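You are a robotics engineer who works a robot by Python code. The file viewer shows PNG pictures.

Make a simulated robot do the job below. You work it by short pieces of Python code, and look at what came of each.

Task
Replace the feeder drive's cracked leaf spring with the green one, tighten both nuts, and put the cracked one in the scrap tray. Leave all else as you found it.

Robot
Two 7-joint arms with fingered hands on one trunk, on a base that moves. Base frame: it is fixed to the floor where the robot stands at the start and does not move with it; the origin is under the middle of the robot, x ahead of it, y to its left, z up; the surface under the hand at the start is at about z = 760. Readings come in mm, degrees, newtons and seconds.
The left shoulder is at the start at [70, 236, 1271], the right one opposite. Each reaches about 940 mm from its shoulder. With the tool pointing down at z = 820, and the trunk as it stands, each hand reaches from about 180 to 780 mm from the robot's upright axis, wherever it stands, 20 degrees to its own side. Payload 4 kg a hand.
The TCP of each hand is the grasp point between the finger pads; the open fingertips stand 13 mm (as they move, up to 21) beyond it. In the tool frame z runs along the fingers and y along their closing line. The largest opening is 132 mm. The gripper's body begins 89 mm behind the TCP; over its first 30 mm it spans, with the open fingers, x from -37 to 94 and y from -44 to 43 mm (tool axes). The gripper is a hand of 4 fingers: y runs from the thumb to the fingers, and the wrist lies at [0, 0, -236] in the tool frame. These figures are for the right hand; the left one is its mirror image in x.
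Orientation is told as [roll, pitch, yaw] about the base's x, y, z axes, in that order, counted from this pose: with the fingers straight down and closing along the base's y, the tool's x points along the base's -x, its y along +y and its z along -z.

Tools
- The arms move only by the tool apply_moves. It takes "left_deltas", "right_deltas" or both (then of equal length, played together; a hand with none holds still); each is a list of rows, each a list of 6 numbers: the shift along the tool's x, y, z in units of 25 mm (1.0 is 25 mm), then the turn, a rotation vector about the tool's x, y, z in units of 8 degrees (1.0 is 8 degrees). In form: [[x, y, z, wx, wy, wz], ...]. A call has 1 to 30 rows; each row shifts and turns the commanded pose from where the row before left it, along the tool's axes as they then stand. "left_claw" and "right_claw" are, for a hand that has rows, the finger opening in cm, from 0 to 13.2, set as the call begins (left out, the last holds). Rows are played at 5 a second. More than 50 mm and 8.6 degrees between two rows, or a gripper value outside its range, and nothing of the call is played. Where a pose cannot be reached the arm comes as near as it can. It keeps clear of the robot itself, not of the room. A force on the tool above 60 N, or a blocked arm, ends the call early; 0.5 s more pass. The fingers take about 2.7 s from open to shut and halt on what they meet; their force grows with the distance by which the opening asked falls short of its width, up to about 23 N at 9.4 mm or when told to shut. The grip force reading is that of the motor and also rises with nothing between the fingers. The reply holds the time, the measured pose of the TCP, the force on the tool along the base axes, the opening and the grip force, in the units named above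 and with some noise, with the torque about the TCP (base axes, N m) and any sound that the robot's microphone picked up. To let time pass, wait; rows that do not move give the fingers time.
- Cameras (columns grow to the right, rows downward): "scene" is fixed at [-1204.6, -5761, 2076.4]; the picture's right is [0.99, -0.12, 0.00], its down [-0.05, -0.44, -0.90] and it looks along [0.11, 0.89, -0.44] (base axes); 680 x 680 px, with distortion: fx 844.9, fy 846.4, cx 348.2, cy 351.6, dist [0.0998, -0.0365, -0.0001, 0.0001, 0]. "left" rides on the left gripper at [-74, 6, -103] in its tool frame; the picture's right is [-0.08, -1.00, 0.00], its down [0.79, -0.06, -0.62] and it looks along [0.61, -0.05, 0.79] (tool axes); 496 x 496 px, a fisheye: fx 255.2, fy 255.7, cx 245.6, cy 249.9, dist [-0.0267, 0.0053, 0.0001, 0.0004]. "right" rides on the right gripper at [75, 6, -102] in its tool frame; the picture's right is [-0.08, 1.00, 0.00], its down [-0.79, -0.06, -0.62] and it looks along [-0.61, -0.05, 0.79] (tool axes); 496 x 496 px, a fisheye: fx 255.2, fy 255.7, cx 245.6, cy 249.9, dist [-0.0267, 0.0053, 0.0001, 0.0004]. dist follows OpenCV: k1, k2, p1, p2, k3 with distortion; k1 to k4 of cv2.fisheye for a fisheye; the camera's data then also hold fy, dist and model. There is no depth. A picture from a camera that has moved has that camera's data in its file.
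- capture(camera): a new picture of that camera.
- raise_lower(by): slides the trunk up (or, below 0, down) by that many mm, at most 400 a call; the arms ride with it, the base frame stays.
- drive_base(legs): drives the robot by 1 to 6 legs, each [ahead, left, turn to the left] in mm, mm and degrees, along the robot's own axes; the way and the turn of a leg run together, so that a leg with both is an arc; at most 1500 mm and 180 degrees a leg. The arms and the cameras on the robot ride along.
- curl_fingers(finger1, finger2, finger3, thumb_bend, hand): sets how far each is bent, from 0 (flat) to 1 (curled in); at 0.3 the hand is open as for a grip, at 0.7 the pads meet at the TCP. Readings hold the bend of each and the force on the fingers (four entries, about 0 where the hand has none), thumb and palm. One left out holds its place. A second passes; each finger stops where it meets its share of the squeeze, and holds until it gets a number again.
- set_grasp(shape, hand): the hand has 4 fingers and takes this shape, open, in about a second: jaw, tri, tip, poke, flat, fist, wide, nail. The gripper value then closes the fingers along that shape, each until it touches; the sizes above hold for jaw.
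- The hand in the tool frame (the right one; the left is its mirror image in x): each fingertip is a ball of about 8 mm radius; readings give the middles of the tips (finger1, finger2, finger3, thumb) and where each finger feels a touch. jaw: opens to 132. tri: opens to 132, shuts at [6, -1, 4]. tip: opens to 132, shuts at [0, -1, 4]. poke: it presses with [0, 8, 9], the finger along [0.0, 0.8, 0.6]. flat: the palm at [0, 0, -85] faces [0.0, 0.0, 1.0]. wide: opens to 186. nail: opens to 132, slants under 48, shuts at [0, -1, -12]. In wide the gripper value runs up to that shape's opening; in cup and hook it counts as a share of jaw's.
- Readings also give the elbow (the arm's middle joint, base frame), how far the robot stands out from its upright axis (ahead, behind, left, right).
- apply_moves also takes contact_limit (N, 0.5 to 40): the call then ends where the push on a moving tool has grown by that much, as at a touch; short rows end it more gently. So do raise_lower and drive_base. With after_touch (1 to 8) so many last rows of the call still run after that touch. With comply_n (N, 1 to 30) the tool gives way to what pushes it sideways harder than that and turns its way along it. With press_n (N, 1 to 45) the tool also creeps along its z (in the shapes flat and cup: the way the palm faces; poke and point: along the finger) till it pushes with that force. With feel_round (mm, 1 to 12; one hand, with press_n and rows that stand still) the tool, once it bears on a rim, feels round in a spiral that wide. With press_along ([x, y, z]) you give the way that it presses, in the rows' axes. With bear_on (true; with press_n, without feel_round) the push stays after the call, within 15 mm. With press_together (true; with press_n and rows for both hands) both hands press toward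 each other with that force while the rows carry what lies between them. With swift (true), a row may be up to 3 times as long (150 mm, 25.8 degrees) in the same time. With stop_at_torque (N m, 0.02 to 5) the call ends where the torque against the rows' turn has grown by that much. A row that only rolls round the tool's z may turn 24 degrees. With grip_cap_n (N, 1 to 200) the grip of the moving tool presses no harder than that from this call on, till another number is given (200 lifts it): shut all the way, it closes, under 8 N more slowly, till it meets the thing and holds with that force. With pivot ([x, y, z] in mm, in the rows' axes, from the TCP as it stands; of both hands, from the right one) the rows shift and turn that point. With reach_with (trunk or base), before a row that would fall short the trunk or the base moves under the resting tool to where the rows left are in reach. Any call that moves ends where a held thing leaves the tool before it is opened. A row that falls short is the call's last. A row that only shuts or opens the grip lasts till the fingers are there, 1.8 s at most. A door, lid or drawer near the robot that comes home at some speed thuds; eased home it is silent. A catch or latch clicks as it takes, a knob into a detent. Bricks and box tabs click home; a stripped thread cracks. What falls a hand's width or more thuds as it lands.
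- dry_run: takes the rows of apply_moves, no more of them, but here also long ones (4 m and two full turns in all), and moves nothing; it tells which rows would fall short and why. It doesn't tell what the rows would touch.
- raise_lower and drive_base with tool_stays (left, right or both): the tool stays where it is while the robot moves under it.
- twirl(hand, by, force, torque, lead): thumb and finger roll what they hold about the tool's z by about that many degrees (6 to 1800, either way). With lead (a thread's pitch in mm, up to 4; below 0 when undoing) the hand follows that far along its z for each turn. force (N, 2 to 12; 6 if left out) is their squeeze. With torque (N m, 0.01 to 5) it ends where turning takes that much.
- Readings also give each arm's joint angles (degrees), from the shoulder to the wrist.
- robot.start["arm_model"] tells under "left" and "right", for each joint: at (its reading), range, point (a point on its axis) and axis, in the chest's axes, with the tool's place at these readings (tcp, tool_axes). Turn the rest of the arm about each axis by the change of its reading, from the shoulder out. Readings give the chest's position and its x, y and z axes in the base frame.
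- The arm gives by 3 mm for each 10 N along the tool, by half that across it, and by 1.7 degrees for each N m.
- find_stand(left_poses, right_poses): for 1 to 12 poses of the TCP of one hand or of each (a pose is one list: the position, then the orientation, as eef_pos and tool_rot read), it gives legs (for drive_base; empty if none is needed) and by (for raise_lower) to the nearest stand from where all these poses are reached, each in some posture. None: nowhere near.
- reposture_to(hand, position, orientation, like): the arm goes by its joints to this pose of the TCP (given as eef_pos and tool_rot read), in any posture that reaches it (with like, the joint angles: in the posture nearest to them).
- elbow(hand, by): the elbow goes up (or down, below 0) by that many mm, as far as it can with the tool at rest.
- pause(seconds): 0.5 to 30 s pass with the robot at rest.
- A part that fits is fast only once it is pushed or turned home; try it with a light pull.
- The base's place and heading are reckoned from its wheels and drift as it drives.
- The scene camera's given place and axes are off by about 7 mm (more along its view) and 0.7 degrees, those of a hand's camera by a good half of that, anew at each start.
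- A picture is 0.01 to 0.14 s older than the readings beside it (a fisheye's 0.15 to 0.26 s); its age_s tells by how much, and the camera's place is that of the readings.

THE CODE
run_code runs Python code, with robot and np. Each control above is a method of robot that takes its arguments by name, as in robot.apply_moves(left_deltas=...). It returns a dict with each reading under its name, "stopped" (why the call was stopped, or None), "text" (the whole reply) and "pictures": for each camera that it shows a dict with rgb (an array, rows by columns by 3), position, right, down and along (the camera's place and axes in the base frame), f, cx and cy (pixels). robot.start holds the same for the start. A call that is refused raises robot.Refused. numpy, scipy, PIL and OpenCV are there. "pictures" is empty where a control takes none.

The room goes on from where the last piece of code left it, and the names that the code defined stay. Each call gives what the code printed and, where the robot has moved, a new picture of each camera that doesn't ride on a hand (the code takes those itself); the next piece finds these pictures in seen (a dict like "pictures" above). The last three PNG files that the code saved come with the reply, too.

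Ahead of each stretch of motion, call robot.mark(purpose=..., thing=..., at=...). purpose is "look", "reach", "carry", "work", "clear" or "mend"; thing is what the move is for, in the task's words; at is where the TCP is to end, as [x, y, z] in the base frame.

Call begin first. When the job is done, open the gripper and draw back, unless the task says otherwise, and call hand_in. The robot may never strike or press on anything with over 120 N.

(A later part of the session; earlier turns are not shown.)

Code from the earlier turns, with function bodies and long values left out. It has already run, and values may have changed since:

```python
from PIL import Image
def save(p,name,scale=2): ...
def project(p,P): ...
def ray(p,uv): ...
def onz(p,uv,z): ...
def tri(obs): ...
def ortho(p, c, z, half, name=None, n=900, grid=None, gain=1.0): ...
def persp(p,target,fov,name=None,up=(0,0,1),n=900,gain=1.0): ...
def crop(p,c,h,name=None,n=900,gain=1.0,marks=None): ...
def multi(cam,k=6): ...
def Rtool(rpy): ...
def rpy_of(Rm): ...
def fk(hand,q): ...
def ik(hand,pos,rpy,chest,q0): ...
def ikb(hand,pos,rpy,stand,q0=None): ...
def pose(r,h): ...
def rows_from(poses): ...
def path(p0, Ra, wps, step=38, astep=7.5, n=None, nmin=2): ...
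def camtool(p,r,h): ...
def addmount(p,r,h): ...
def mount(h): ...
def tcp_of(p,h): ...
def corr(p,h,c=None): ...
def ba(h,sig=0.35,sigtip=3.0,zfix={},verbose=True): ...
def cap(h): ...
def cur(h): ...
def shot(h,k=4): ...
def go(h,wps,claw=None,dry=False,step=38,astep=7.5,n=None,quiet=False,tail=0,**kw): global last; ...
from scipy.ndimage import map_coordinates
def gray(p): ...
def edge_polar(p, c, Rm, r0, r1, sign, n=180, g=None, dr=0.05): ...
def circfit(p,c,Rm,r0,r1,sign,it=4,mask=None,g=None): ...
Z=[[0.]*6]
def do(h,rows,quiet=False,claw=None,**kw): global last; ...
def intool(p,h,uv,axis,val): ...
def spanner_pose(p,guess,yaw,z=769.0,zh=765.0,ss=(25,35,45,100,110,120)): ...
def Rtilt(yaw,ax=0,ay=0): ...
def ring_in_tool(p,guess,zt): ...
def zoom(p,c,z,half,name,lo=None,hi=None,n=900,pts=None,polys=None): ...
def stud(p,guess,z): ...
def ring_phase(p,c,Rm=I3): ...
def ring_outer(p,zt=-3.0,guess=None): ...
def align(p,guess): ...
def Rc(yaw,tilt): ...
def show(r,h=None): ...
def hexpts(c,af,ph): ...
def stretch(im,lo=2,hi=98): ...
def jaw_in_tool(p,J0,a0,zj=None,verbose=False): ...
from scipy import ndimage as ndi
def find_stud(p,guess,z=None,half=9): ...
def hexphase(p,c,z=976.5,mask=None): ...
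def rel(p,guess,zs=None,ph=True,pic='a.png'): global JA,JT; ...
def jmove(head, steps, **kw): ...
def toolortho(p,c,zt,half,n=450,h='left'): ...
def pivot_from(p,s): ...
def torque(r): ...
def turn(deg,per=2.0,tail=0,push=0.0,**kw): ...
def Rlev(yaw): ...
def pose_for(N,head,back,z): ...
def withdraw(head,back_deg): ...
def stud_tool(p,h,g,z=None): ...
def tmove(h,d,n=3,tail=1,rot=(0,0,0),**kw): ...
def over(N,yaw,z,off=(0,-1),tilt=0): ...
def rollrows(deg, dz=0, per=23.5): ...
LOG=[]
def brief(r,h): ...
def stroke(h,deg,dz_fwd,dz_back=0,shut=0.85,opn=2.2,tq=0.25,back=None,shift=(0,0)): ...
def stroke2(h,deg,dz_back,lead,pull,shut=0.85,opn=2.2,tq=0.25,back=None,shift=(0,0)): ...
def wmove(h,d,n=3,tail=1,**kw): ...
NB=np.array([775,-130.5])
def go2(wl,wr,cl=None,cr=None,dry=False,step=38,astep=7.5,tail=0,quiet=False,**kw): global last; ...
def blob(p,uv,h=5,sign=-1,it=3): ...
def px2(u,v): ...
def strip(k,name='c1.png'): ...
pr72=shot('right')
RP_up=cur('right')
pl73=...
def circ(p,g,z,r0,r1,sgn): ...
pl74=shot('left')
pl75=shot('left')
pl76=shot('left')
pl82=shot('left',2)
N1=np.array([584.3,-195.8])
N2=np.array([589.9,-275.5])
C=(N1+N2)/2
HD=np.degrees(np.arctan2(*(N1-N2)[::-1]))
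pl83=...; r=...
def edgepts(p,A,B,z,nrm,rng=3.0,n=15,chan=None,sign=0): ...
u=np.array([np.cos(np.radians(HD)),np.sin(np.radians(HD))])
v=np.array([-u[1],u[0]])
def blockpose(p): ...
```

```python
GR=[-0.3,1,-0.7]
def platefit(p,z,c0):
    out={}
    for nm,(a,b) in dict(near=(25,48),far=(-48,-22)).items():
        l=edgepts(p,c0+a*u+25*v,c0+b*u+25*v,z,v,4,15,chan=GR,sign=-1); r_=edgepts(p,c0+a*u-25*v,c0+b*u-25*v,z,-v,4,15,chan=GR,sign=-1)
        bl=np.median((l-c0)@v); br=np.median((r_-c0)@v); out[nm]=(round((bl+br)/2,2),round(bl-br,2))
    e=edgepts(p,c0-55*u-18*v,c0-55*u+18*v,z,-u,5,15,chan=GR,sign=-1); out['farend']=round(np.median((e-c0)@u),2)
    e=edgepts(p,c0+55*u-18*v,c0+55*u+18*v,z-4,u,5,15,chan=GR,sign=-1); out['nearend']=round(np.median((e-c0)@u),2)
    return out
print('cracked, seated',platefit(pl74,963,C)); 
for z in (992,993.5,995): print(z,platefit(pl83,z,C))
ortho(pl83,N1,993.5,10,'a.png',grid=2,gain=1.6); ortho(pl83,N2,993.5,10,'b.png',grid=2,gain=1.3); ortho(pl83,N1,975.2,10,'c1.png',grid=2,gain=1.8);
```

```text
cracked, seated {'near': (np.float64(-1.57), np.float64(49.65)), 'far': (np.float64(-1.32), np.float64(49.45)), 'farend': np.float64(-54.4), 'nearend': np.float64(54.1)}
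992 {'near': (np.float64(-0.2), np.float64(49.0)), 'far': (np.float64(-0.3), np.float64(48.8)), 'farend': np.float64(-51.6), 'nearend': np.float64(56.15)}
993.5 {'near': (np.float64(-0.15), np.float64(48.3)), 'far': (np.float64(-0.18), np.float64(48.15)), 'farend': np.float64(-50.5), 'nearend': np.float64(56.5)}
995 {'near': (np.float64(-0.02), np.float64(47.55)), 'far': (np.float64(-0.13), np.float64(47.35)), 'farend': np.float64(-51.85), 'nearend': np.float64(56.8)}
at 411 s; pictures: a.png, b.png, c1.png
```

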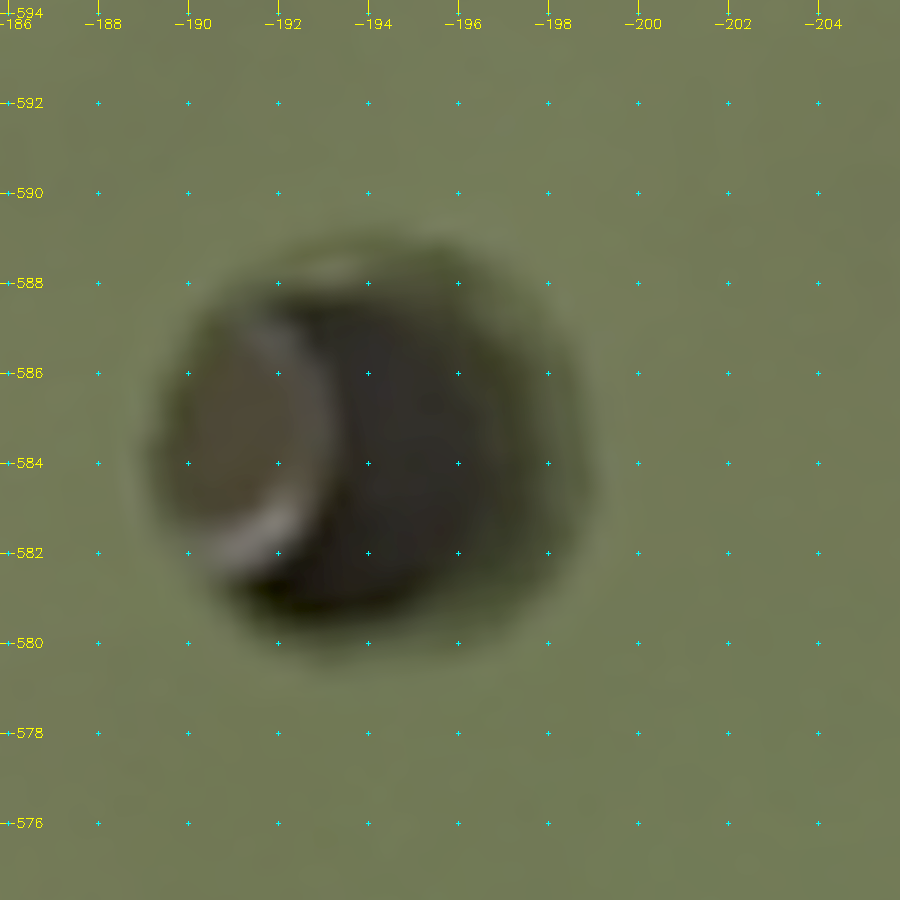

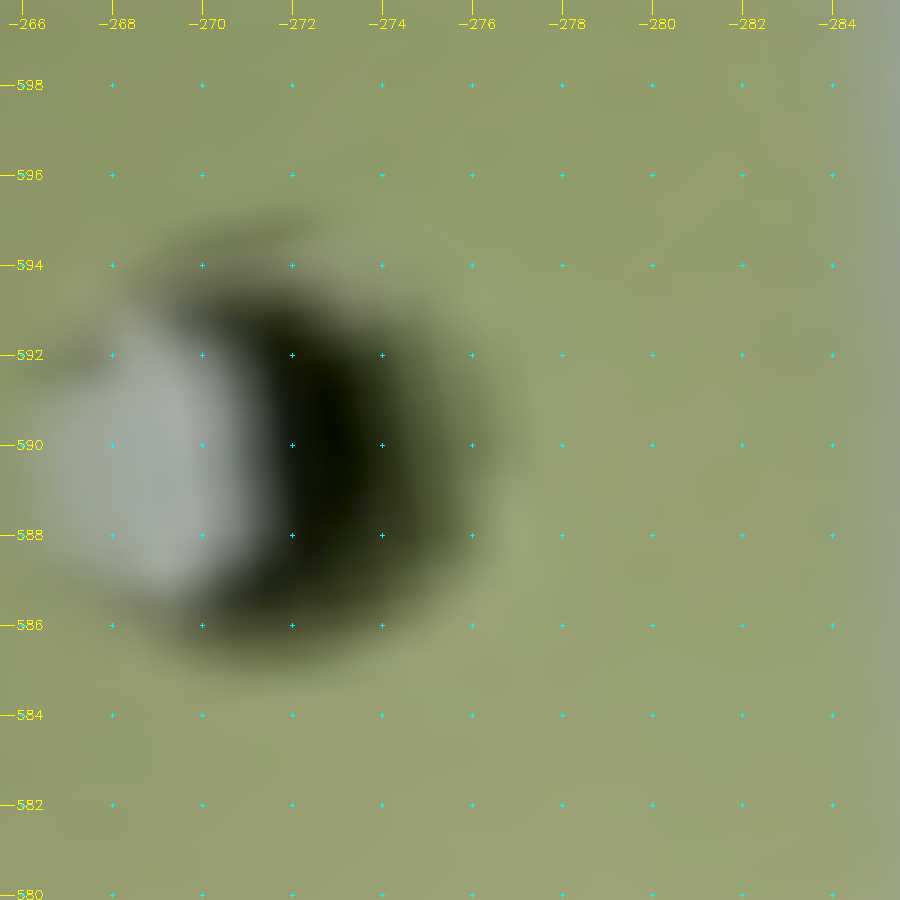

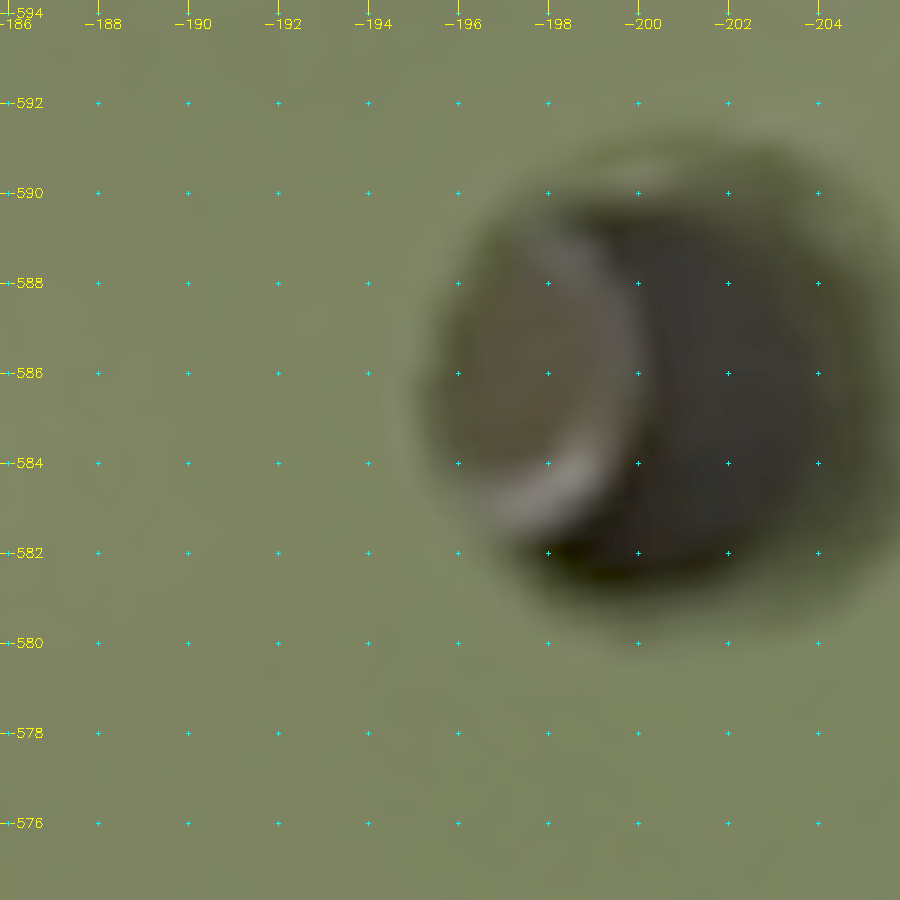

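```python
dw=np.r_[-1.8*u-1.45*v,-10.0]
t,Rm=cur('left')
r=tmove('left',Rm.T@dw,n=3,tail=3,rot=(0,0,0.29),contact_limit=2)
pl84=shot('left'); t=tcp_of(pl84,'left')[0]
print(np.round(blockpose(pl84),2))
for dz in (2.8,5.6): print(dz,platefit(pl84,t[2]+dz,C))
ortho(pl84,N1,t[2]+4.5,10,'a.png',grid=2,gain=1.8); ortho(pl84,N1,975.2,10,'b.png',grid=2,gain=1.8)
pr84=shot('right'); crop(pr84,(75,250),30,'c1.png',gain=1.5);
```

```text
t 412.7 stopped None
left [586.7, -235.8, 977.3] [0.3, -0.1, 93.8] F [0.3, -0.3, 0.1] M [-0.02, -0.01, -0.01] gap 39.6 grip 8.7 nail
   ff [0.0, 8.2, 0.1, 0.0, 8.2, 0.1] tips [[-23.9, 78.4, 4.0], [-0.3, 28.4, -9.8], [23.3, 78.5, 3.9], [0.5, -30.3, -11.9]] touch [None, [0.0, 23.8, -2.8], None, [1.5, -24.6, -2.9]]
   cur [ 587.66 -235.71  976.88] [ 0.18 -0.21 93.72]
[38.4  -0.75 58.8   0.49]
2.8 {'near': (np.float64(-1.72), np.float64(49.75)), 'far': (np.float64(-1.13), np.float64(49.55)), 'farend': np.float64(-55.05), 'nearend': np.float64(53.95)}
5.6 {'near': (np.float64(-1.6), np.float64(48.4)), 'far': (np.float64(-0.98), np.float64(48.15)), 'farend': np.float64(-51.55), 'nearend': np.float64(54.55)}
at 413 s; pictures: scene, a.png, b.png, c1.png
```

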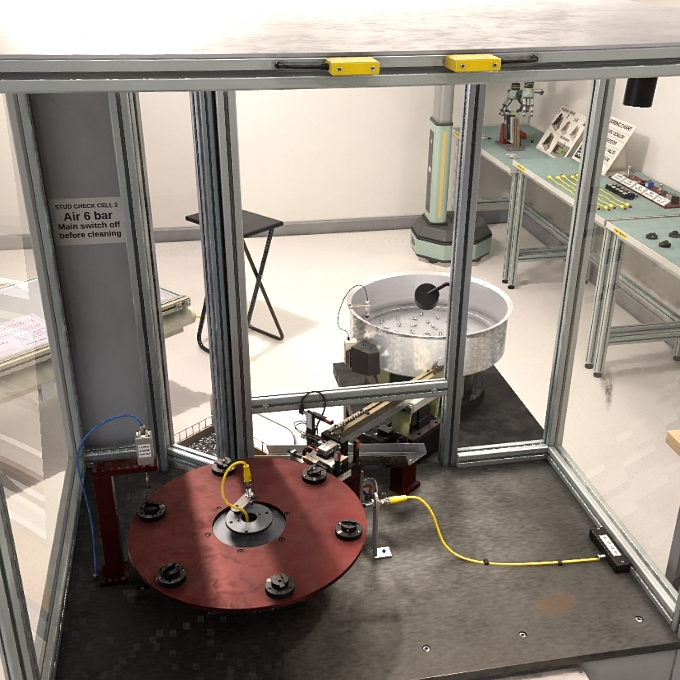

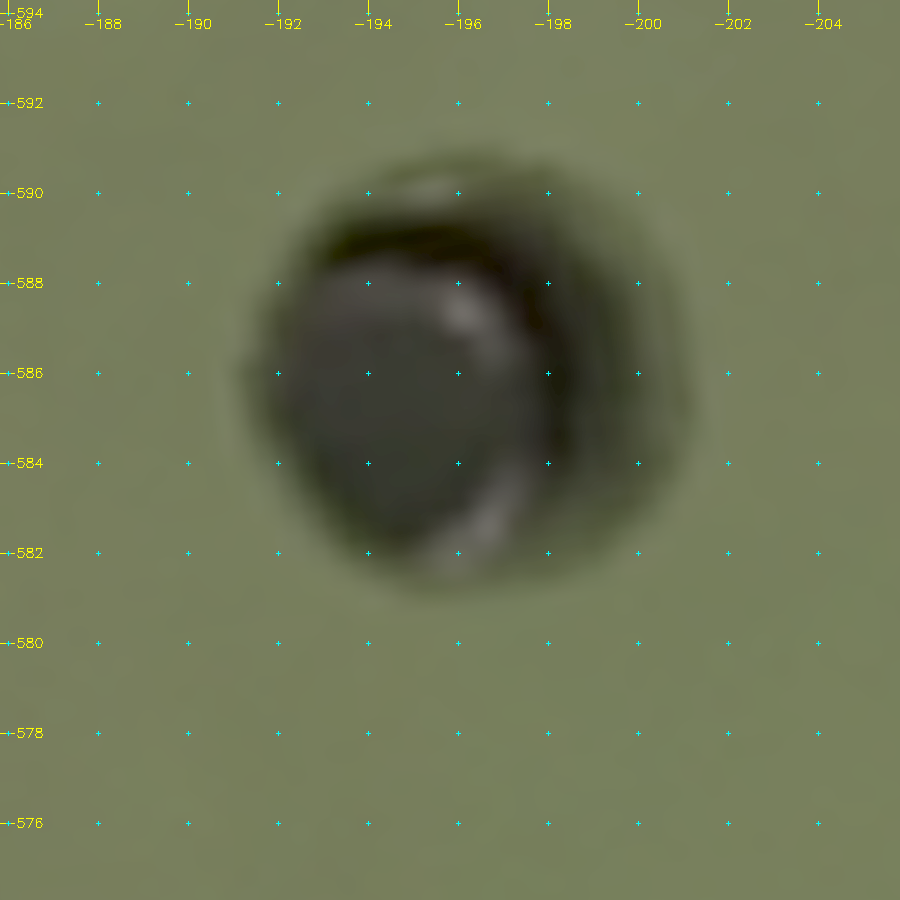

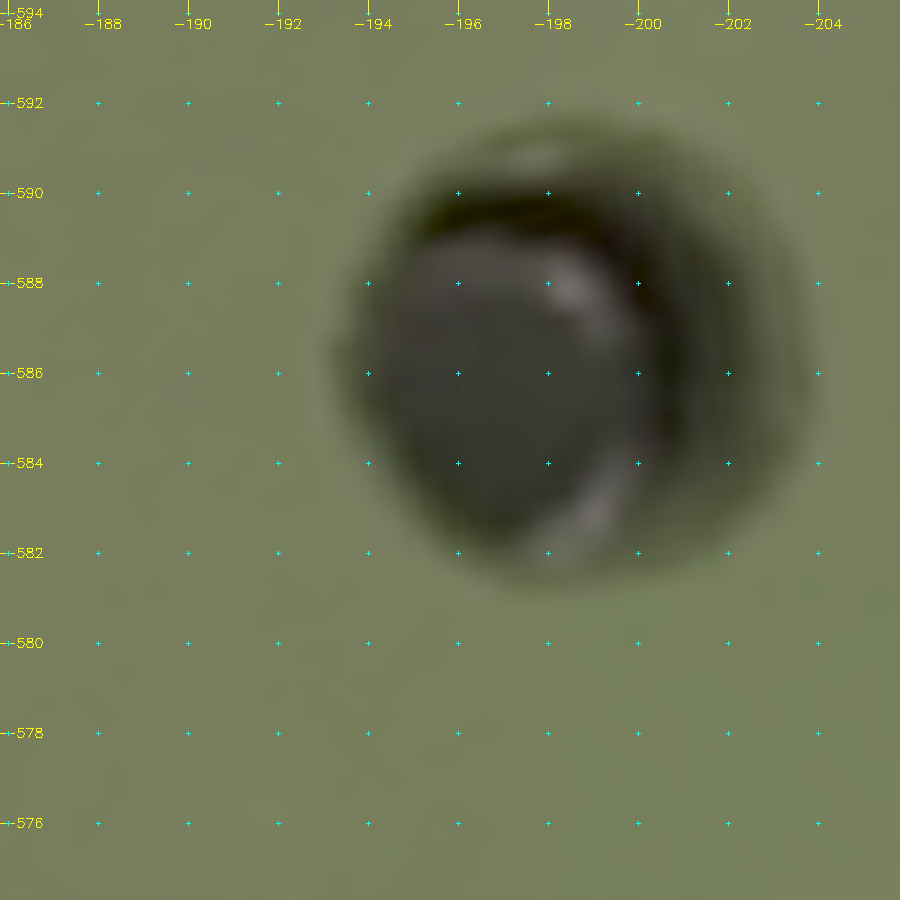

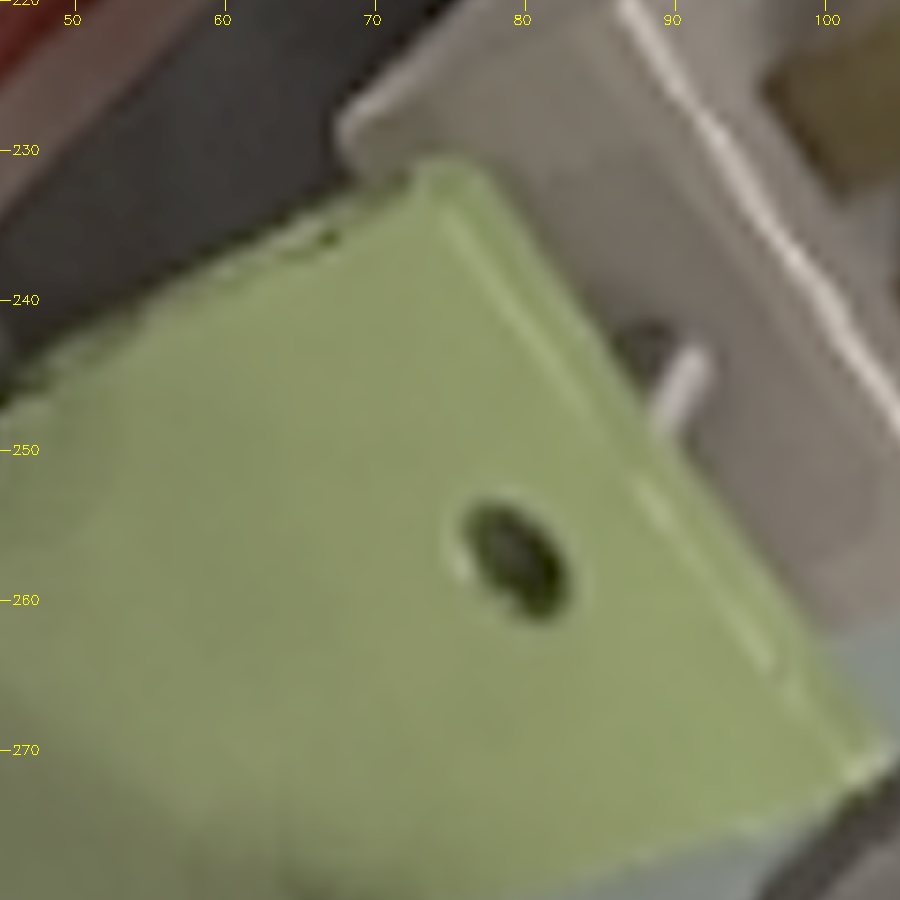

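```python
t,Rm=cur('left')
rows=[list(np.r_[Rm.T@np.r_[-0.3*u+0.7*v,-0.5]/25,0,0,-0.2/8])]+Z+[list(np.r_[Rm.T@np.array([0,0,-d])/25,0,0,0]) for d in (1.5,1.5,1.5,1.5,2,2.5,2.5,2.5,2,1.5,1.2)]+Z*2
r=do('left',rows,contact_limit=2.5)
pl85=shot('left'); save(pl85,'l.png'); pr85=shot('right'); crop(pr85,(75,245),45,'c1.png',gain=1.5);
```

```text
t 414.4 stopped stopped in row 6 (left hand): the force on the tool changed by as much as was asked; the commanded pose now lies on the row's line, as far along as the tool got
left [585.9, -236.6, 974.7] [0.3, -0.1, 93.8] F [1.4, 0.4, -0.3] M [-0.01, 0.02, 0.02] gap 39.8 grip 8.9 nail
   ff [0.0, 8.6, 0.1, 0.1, 8.5, 0.1] tips [[-23.9, 78.4, 4.0], [-0.1, 28.1, -9.9], [23.3, 78.5, 3.9], [-0.9, -32.6, -11.6]] touch [None, [0.9, 23.4, -3.5], None, [0.5, -26.4, -2.7]]
   cur [ 586.93 -236.65  975.33] [ 0.29 -0.25 93.78]
at 414 s; pictures: scene, l.png, c1.png
```

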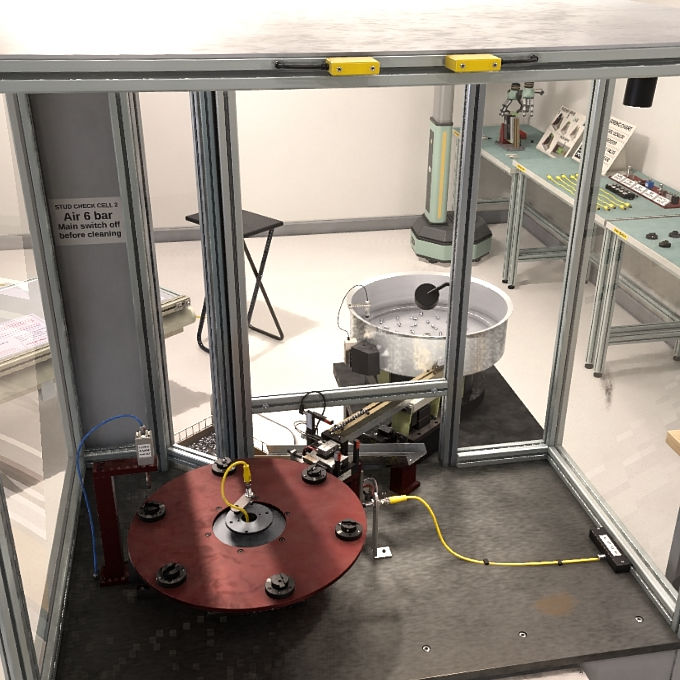

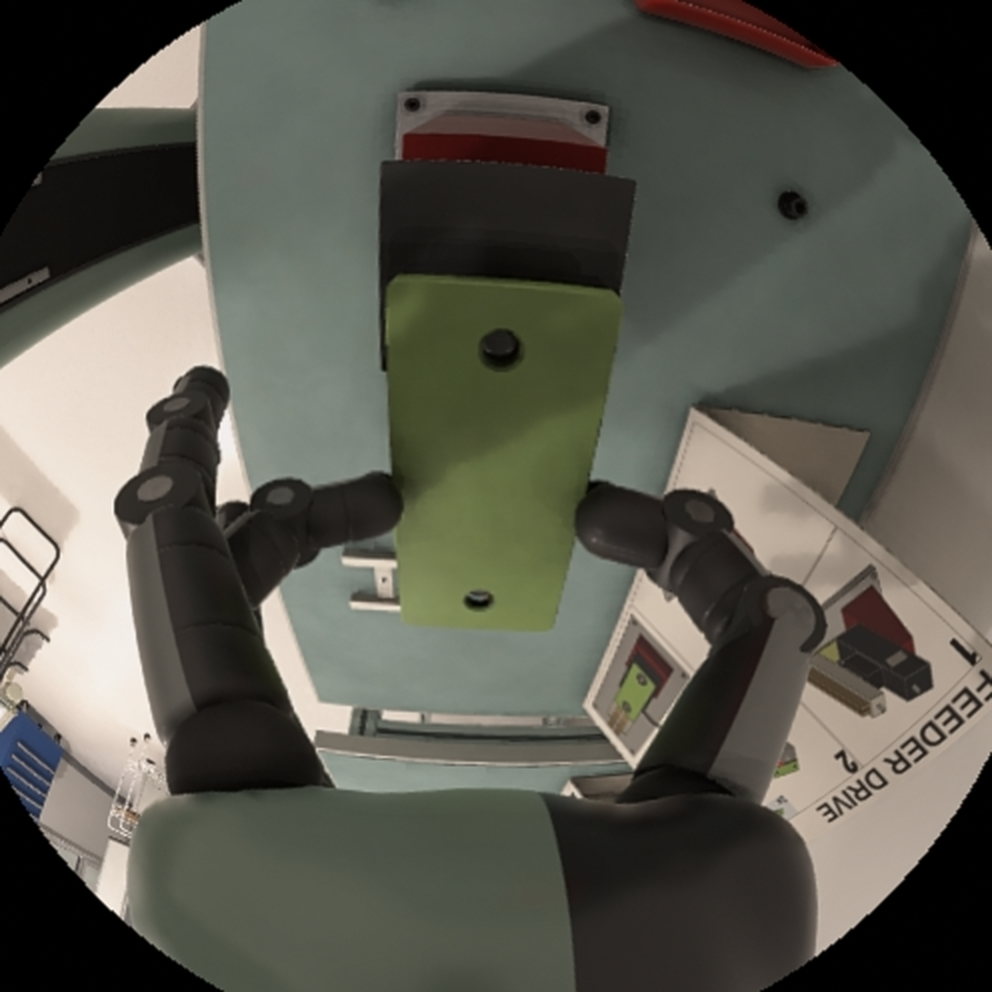

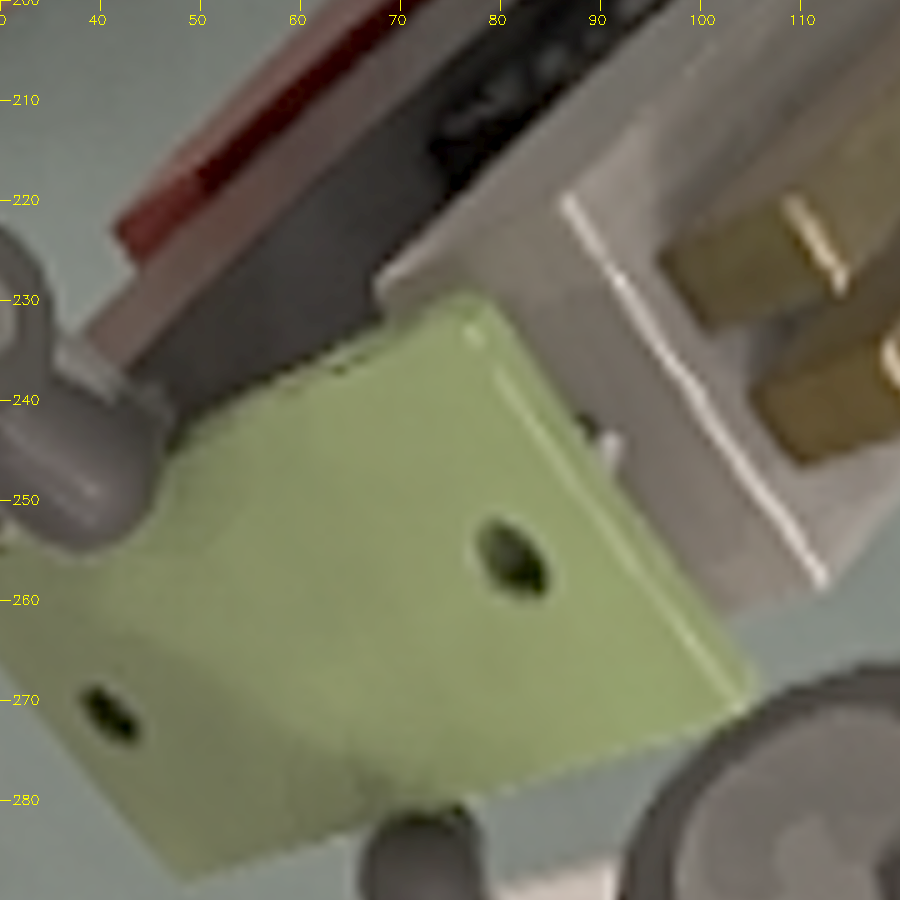

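```python
t=tcp_of(pl85,'left')[0]; print(np.round(blockpose(pl85),2))
for dz in (2.8,): print(dz,platefit(pl85,t[2]+dz,C))
ortho(pl85,N1,t[2]+3.5,10,'a.png',grid=2,gain=1.8); ortho(pl85,N2,t[2]+3.5,10,'b.png',grid=2,gain=1.3);
```

```text
[38.75 -0.33 59.15 -2.69]
2.8 {'near': (np.float64(-1.0), np.float64(49.8)), 'far': (np.float64(-0.48), np.float64(49.65)), 'farend': np.float64(-56.3), 'nearend': np.float64(53.15)}
at 414 s; pictures: a.png, b.png
```

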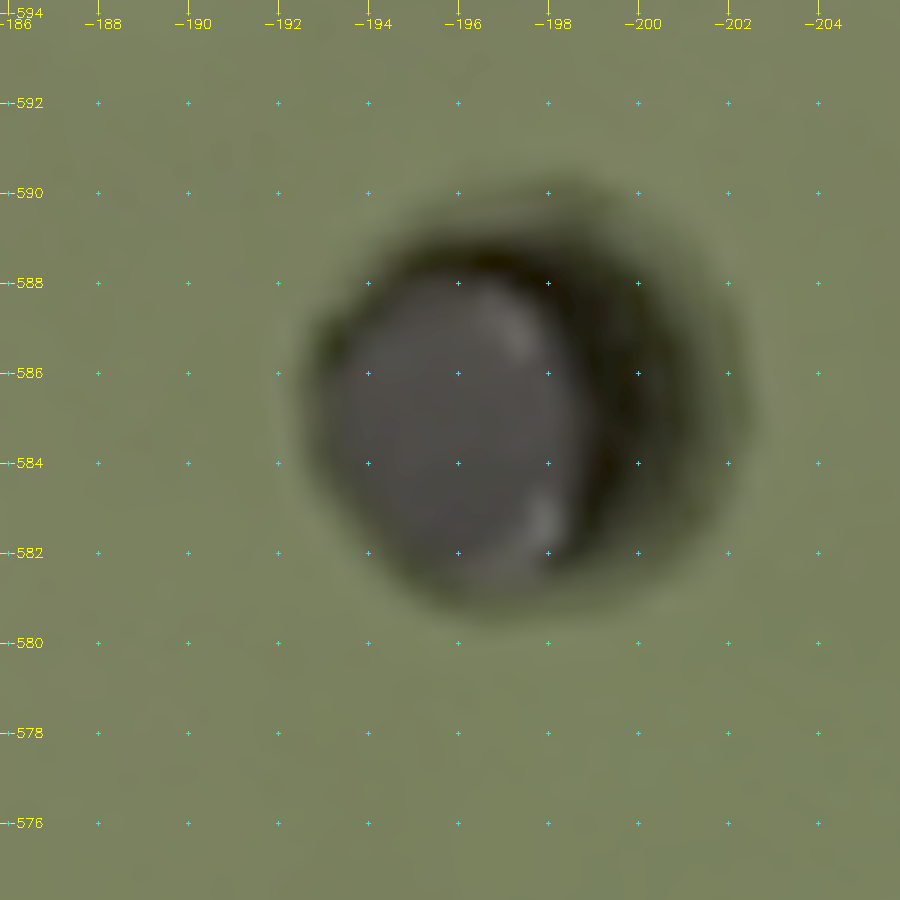

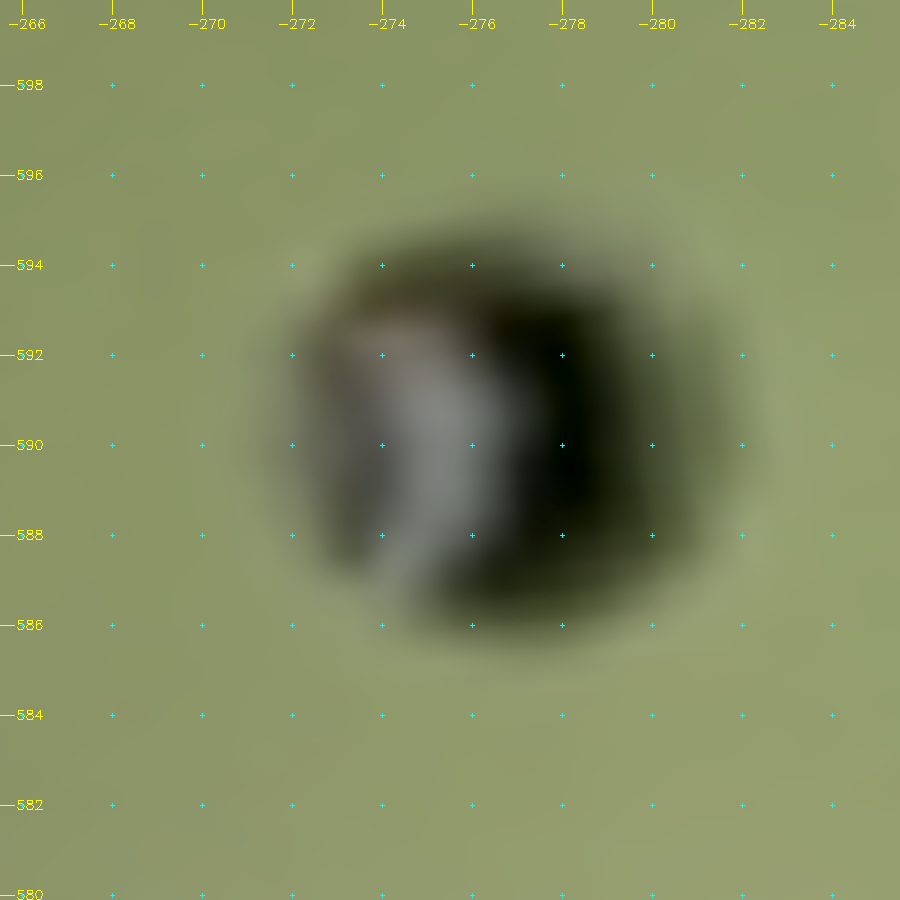

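```python
t,Rm=cur('left')
rows=[list(np.r_[Rm.T@np.r_[1.0*u+0.1*v,0]/25,0,0,0])]+Z+[list(np.r_[Rm.T@np.array([0,0,-d])/25,0,0,0]) for d in (1.2,1.2,1.5,2,2.5,2.5,2.5,2,1.5,1.2,1.0)]+Z*2
r=do('left',rows,contact_limit=3.5)
pl86=shot('left'); save(pl86,'l.png'); pr86=shot('right'); crop(pr86,(75,245),45,'c1.png',gain=1.5);
```

```text
t 417.1 stopped stopped in row 11 (left hand): the force on the tool changed by as much as was asked; the commanded pose now lies on the row's line, as far along as the tool got
left [585.4, -235.9, 960.2] [0.3, -0.1, 93.8] F [-1.0, -1.1, -0.3] M [-0.05, 0.01, 0.03] gap 39.8 grip 8.8 nail
   ff [0.0, 8.8, 0.0, 0.0, 8.5, 0.1] tips [[-23.9, 78.4, 4.0], [-0.1, 28.1, -9.9], [23.3, 78.5, 3.9], [-0.9, -32.6, -11.6]] touch [None, [-0.4, 23.9, -3.2], None, [0.5, -26.3, -2.9]]
   cur [ 587.05 -235.34  960.09] [ 0.28 -0.2  93.79]
at 417 s; pictures: scene, l.png, c1.png
```

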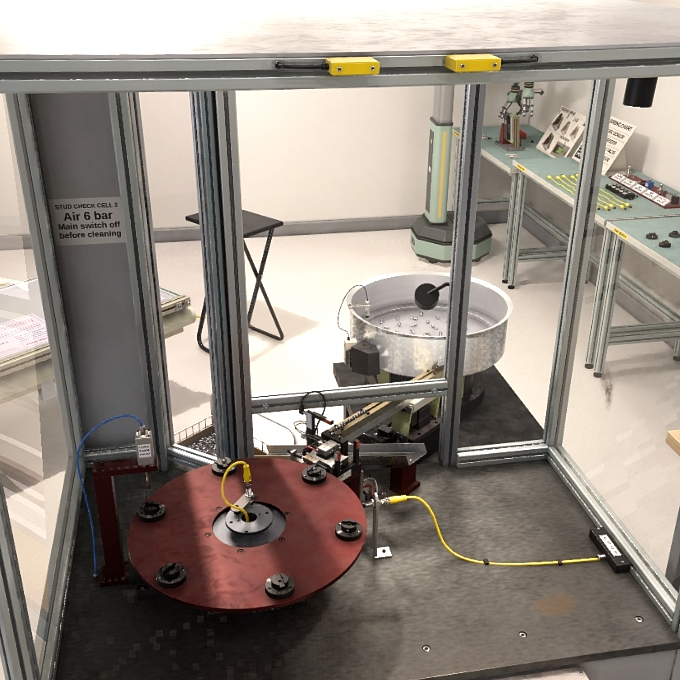

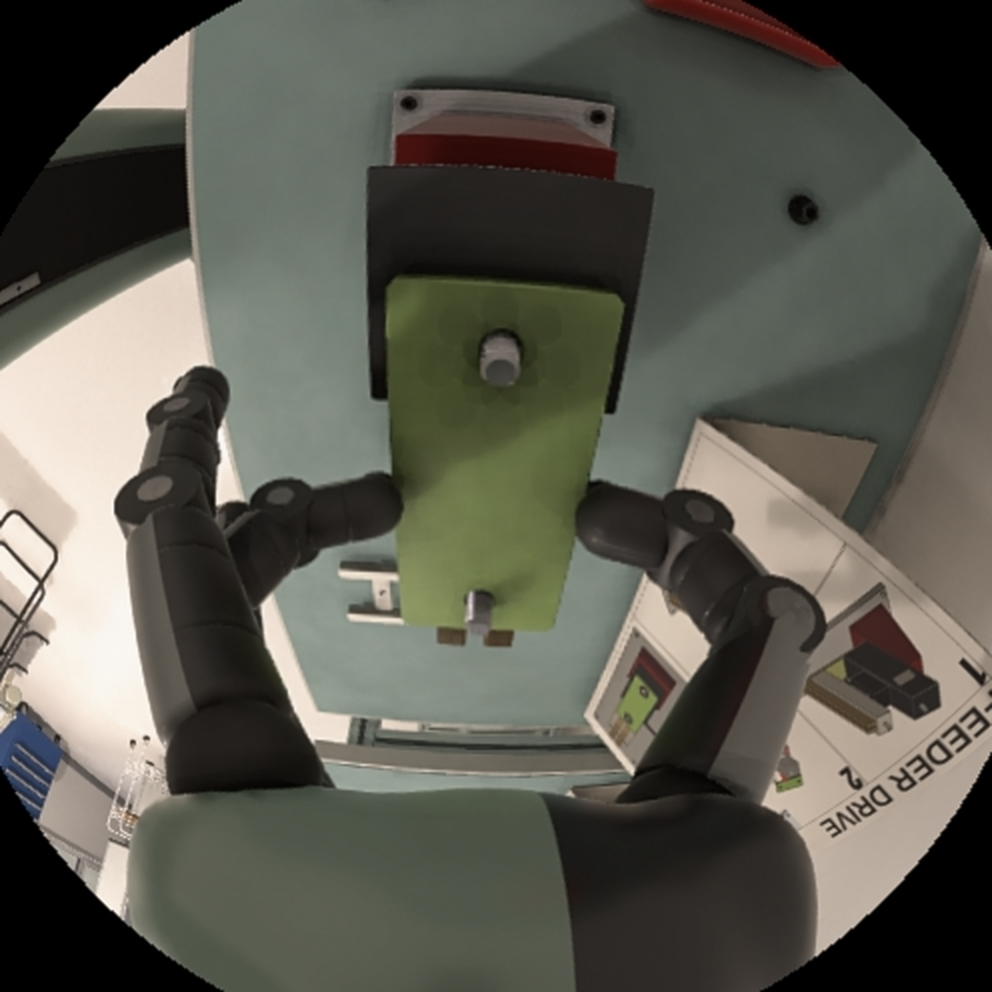

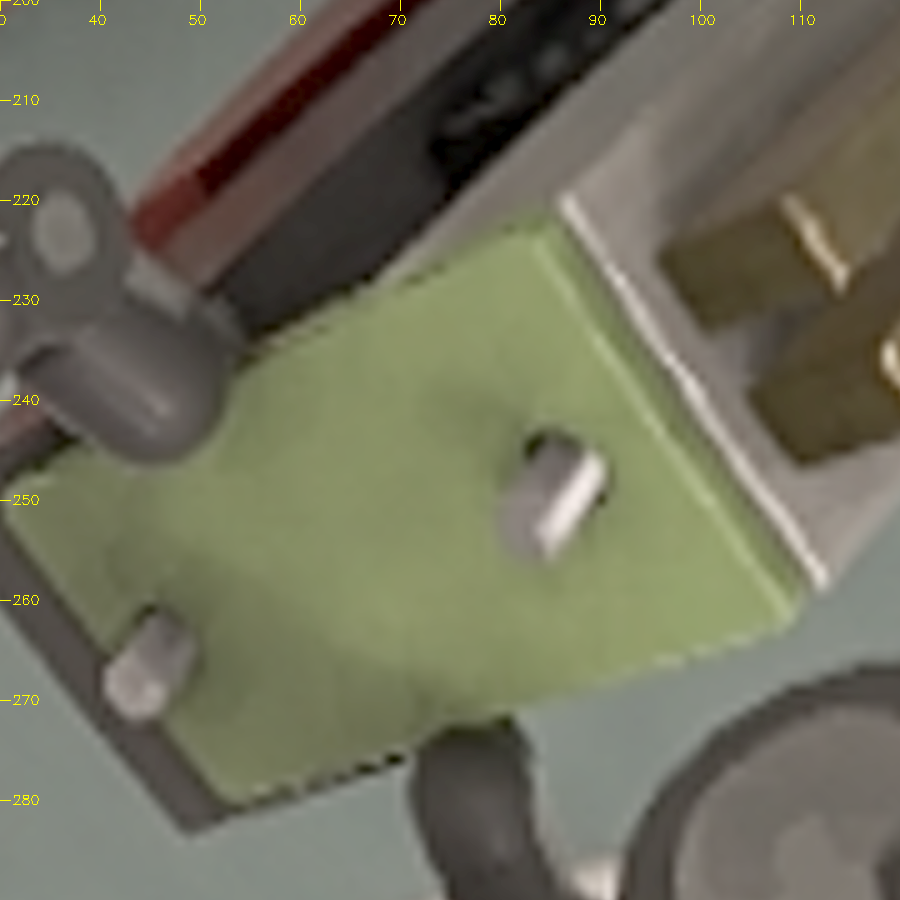

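```python
print(RP_up[0],rpy_of(RP_up[1]))
robot.mark(purpose='clear',thing='green leaf spring',at=[587,-236,1000])
r=do('left',Z*2+[[0,0,-d/25,0,0,0] for d in (3,8,14,14)],claw=5.4,quiet=True); brief(r,'left')
pl87=shot('left',2); save(pl87,'l0.png')
robot.mark(purpose='carry',thing='right nut',at=[591,-275,989])
wl=[((650,-200,1006),(0,0,100)),((745,-140,960),(0,0,118)),((775,-130.5,850),(0,0,124)),over(NB,125,779,off=(0,-0.8),tilt=-1.5)]
wr=[((602,-410,1018),(0,0,190)),((595,-330,1008),(0,0,235)),((591.5,-282,999),(0,0,256)),((591.2,-274.9,988.8),(0,0,259))]
d=go2(wl,wr,dry=True,step=26,astep=6)
if 'every row' in d['text'] and not r['stopped']:
    r=go2(wl,wr,cl=2.4,step=26,astep=6,tail=3)
    pr88=shot('right'); pl88=shot('left')
    Image.fromarray(np.hstack([crop(pr72,(247,225),40,n=675,gain=1.6),crop(pr88,(247,225),40,n=675,gain=1.6)])).save('c1.png'); save(pr88,'r.png')
```

```text
[ 590.24 -274.61  987.66] [   0.23   -0.29 -101.03]
 t 419.6 None [585.8, -235.3, 999.4] 93.8 F [0.9, -0.2, 0.8] Mz 0.0 gap 54.0 ff 0.1 0.0 None None 
17 rows every row is in reach
left fingertips at the last pose, as now bent (base frame): [[678.0, -169.0, 794.0], [746.0, -150.0, 787.0], [705.0, -207.0, 794.0], [805.0, -108.0, 787.0]]
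right fingertips at the last pose, as now bent (base frame): [[674.0, -267.0, 984.0], [605.0, -277.0, 998.0], [664.0, -312.0, 984.0], [574.0, -271.0, 1000.0]]
t 424.4 stopped None
left [774.2, -129.0, 780.5] [1.3, 0.0, 125.2] F [-0.7, -0.4, -0.1] M [-0.03, -0.02, 0.02] gap 24.4 grip 0.0 nail
   ff [0.0, 0.0, 0.0, 0.1, 0.0, 0.0] tips [[-23.3, 102.0, -12.0], [-0.2, 20.4, -10.6], [22.9, 102.2, -11.7], [0.1, -22.0, -11.5]] touch None
right [591.3, -275.0, 987.9] [-0.1, 0.3, -101.1] F [-0.7, -0.1, -0.4] M [0.04, 0.0, 0.04] gap 12.2 grip 9.5 nail
   ff [0.1, 8.8, 0.0, 0.1, 8.9, 0.1] tips [[23.0, 78.6, 3.3], [-0.1, 13.5, -11.2], [-23.6, 77.6, 3.3], [0.1, -18.4, -10.7]] touch [None, [0.0, 8.2, -3.3], None, [-0.2, -11.3, -3.1]]
at 424 s; pictures: scene, l0.png, c1.png, r.png
```

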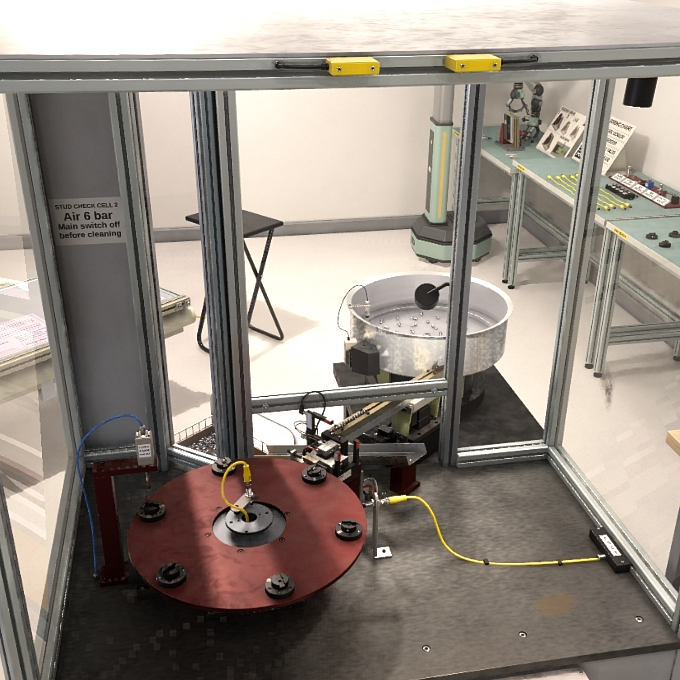

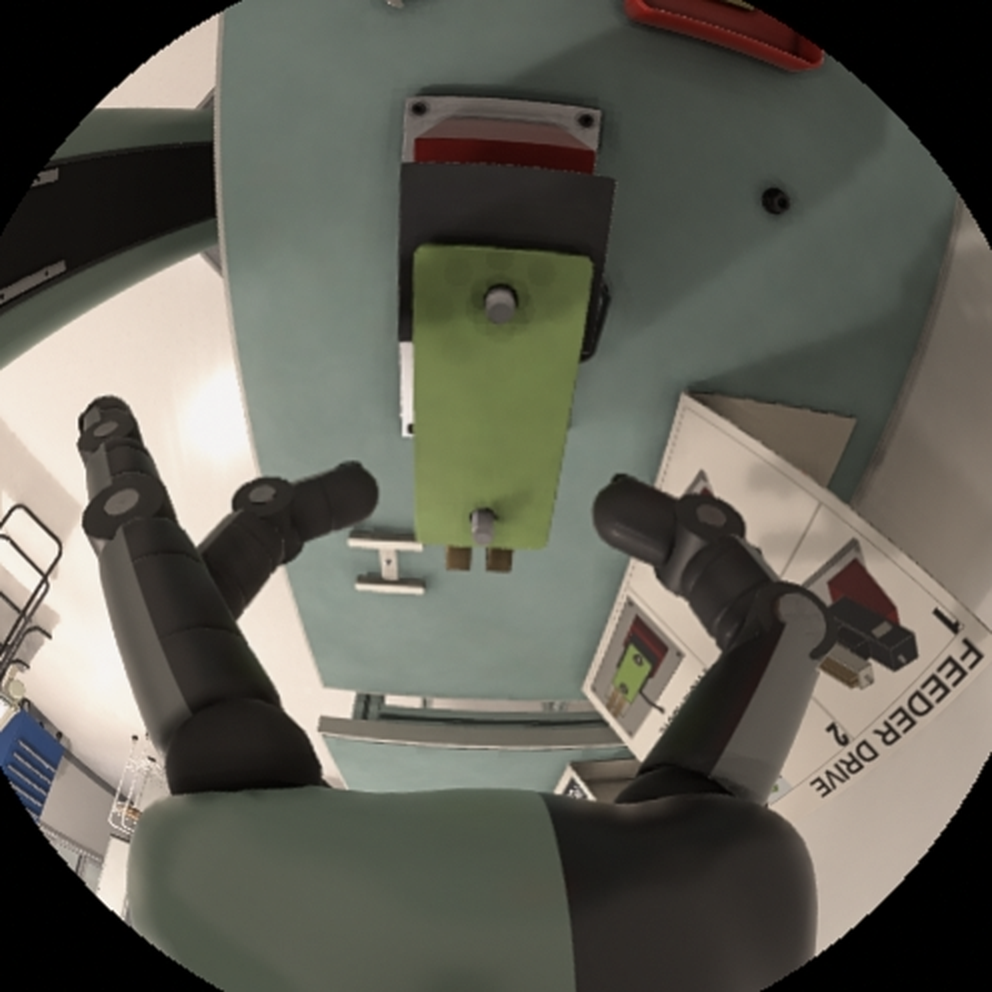

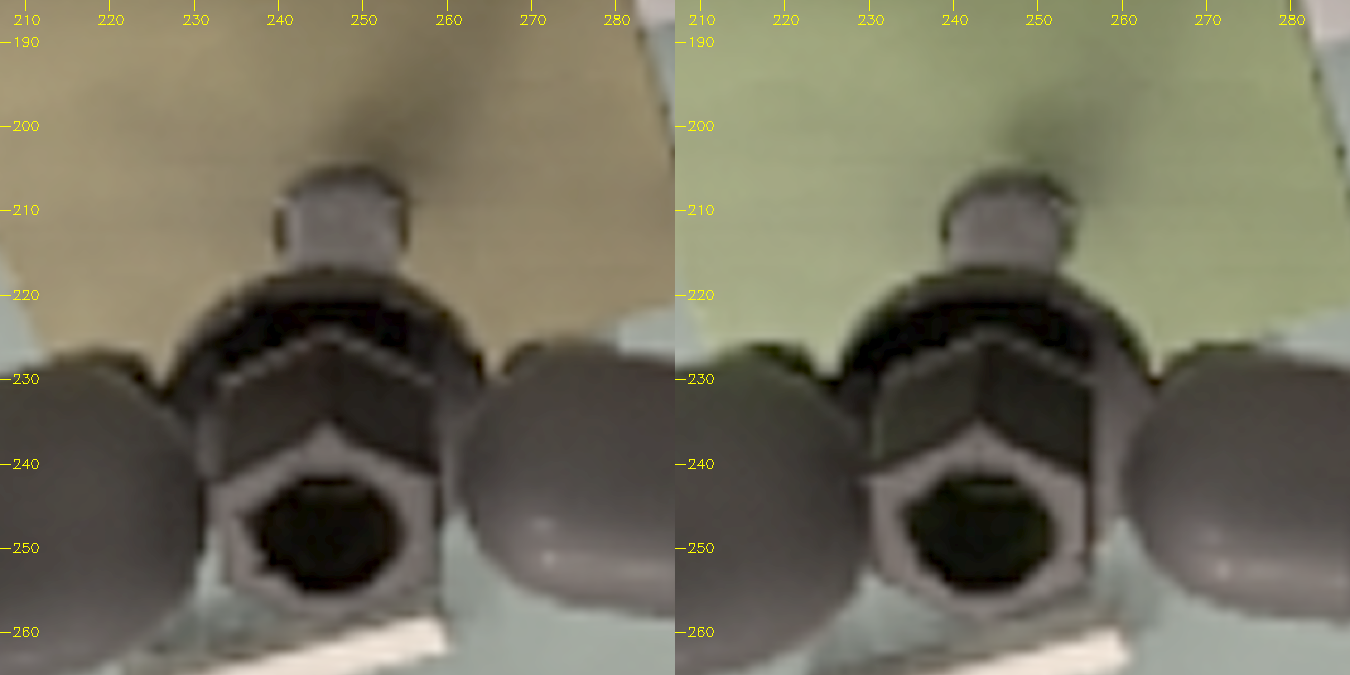

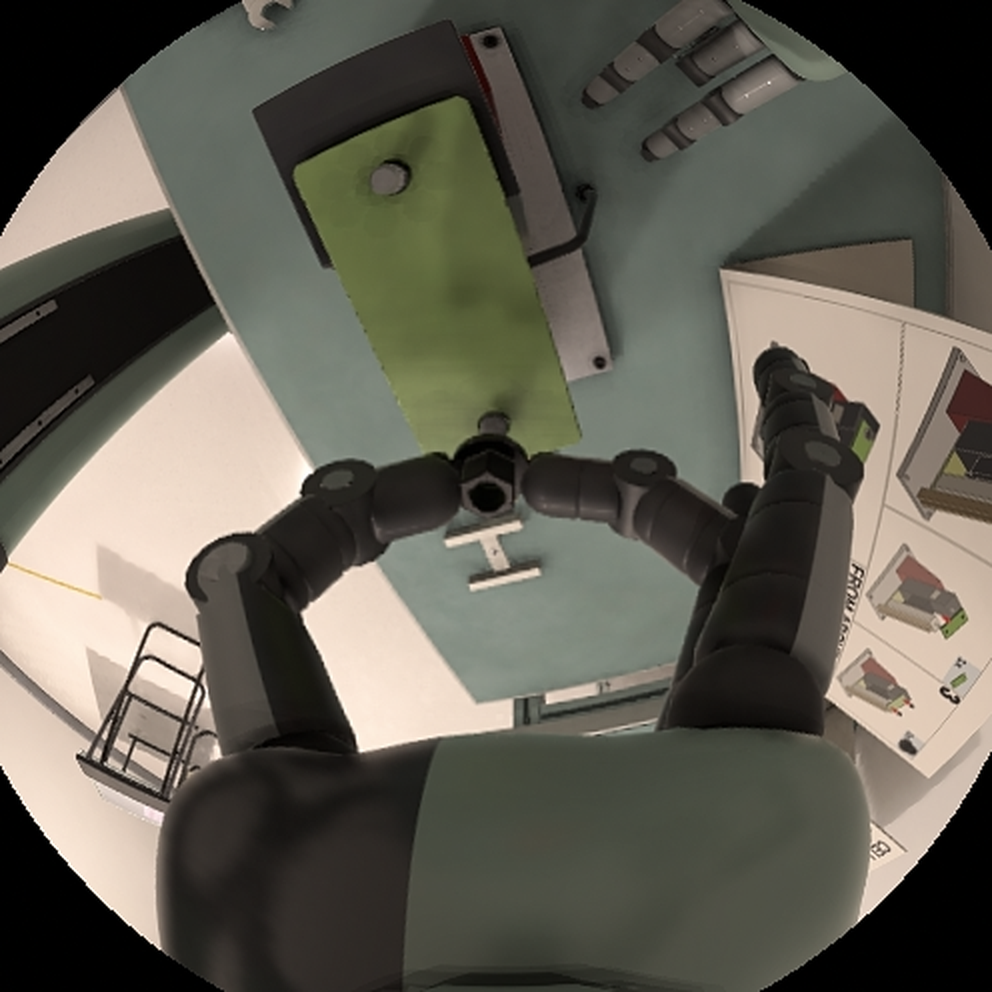

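```python
robot.mark(purpose='carry',thing='right nut',at=[591,-275,968])
r=do('right',[[0,0,d/25,0,0,0] for d in (3,4,3,2,2,2,2,1.5,1.5,1.5)]+Z*2,contact_limit=3.5,quiet=True); brief(r,'right')
LOG.append(('right',shot('right',2),r)); strip(2)
```

```text
t 426.6 stopped in row 8 (right hand): the force on the tool changed by as much as was asked; the commanded pose now lies on the row's line, as far along as the tool got [591.9, -273.8, 972.7] -101.1 F [-0.9, -0.1, 0.3] Mz -0.01 gap 12.4 ff 10.1 9.3 [-0.5, 9.9, -3.5] [-1.2, -11.4, -3.7]
at 427 s; pictures: scene, c1.png
```

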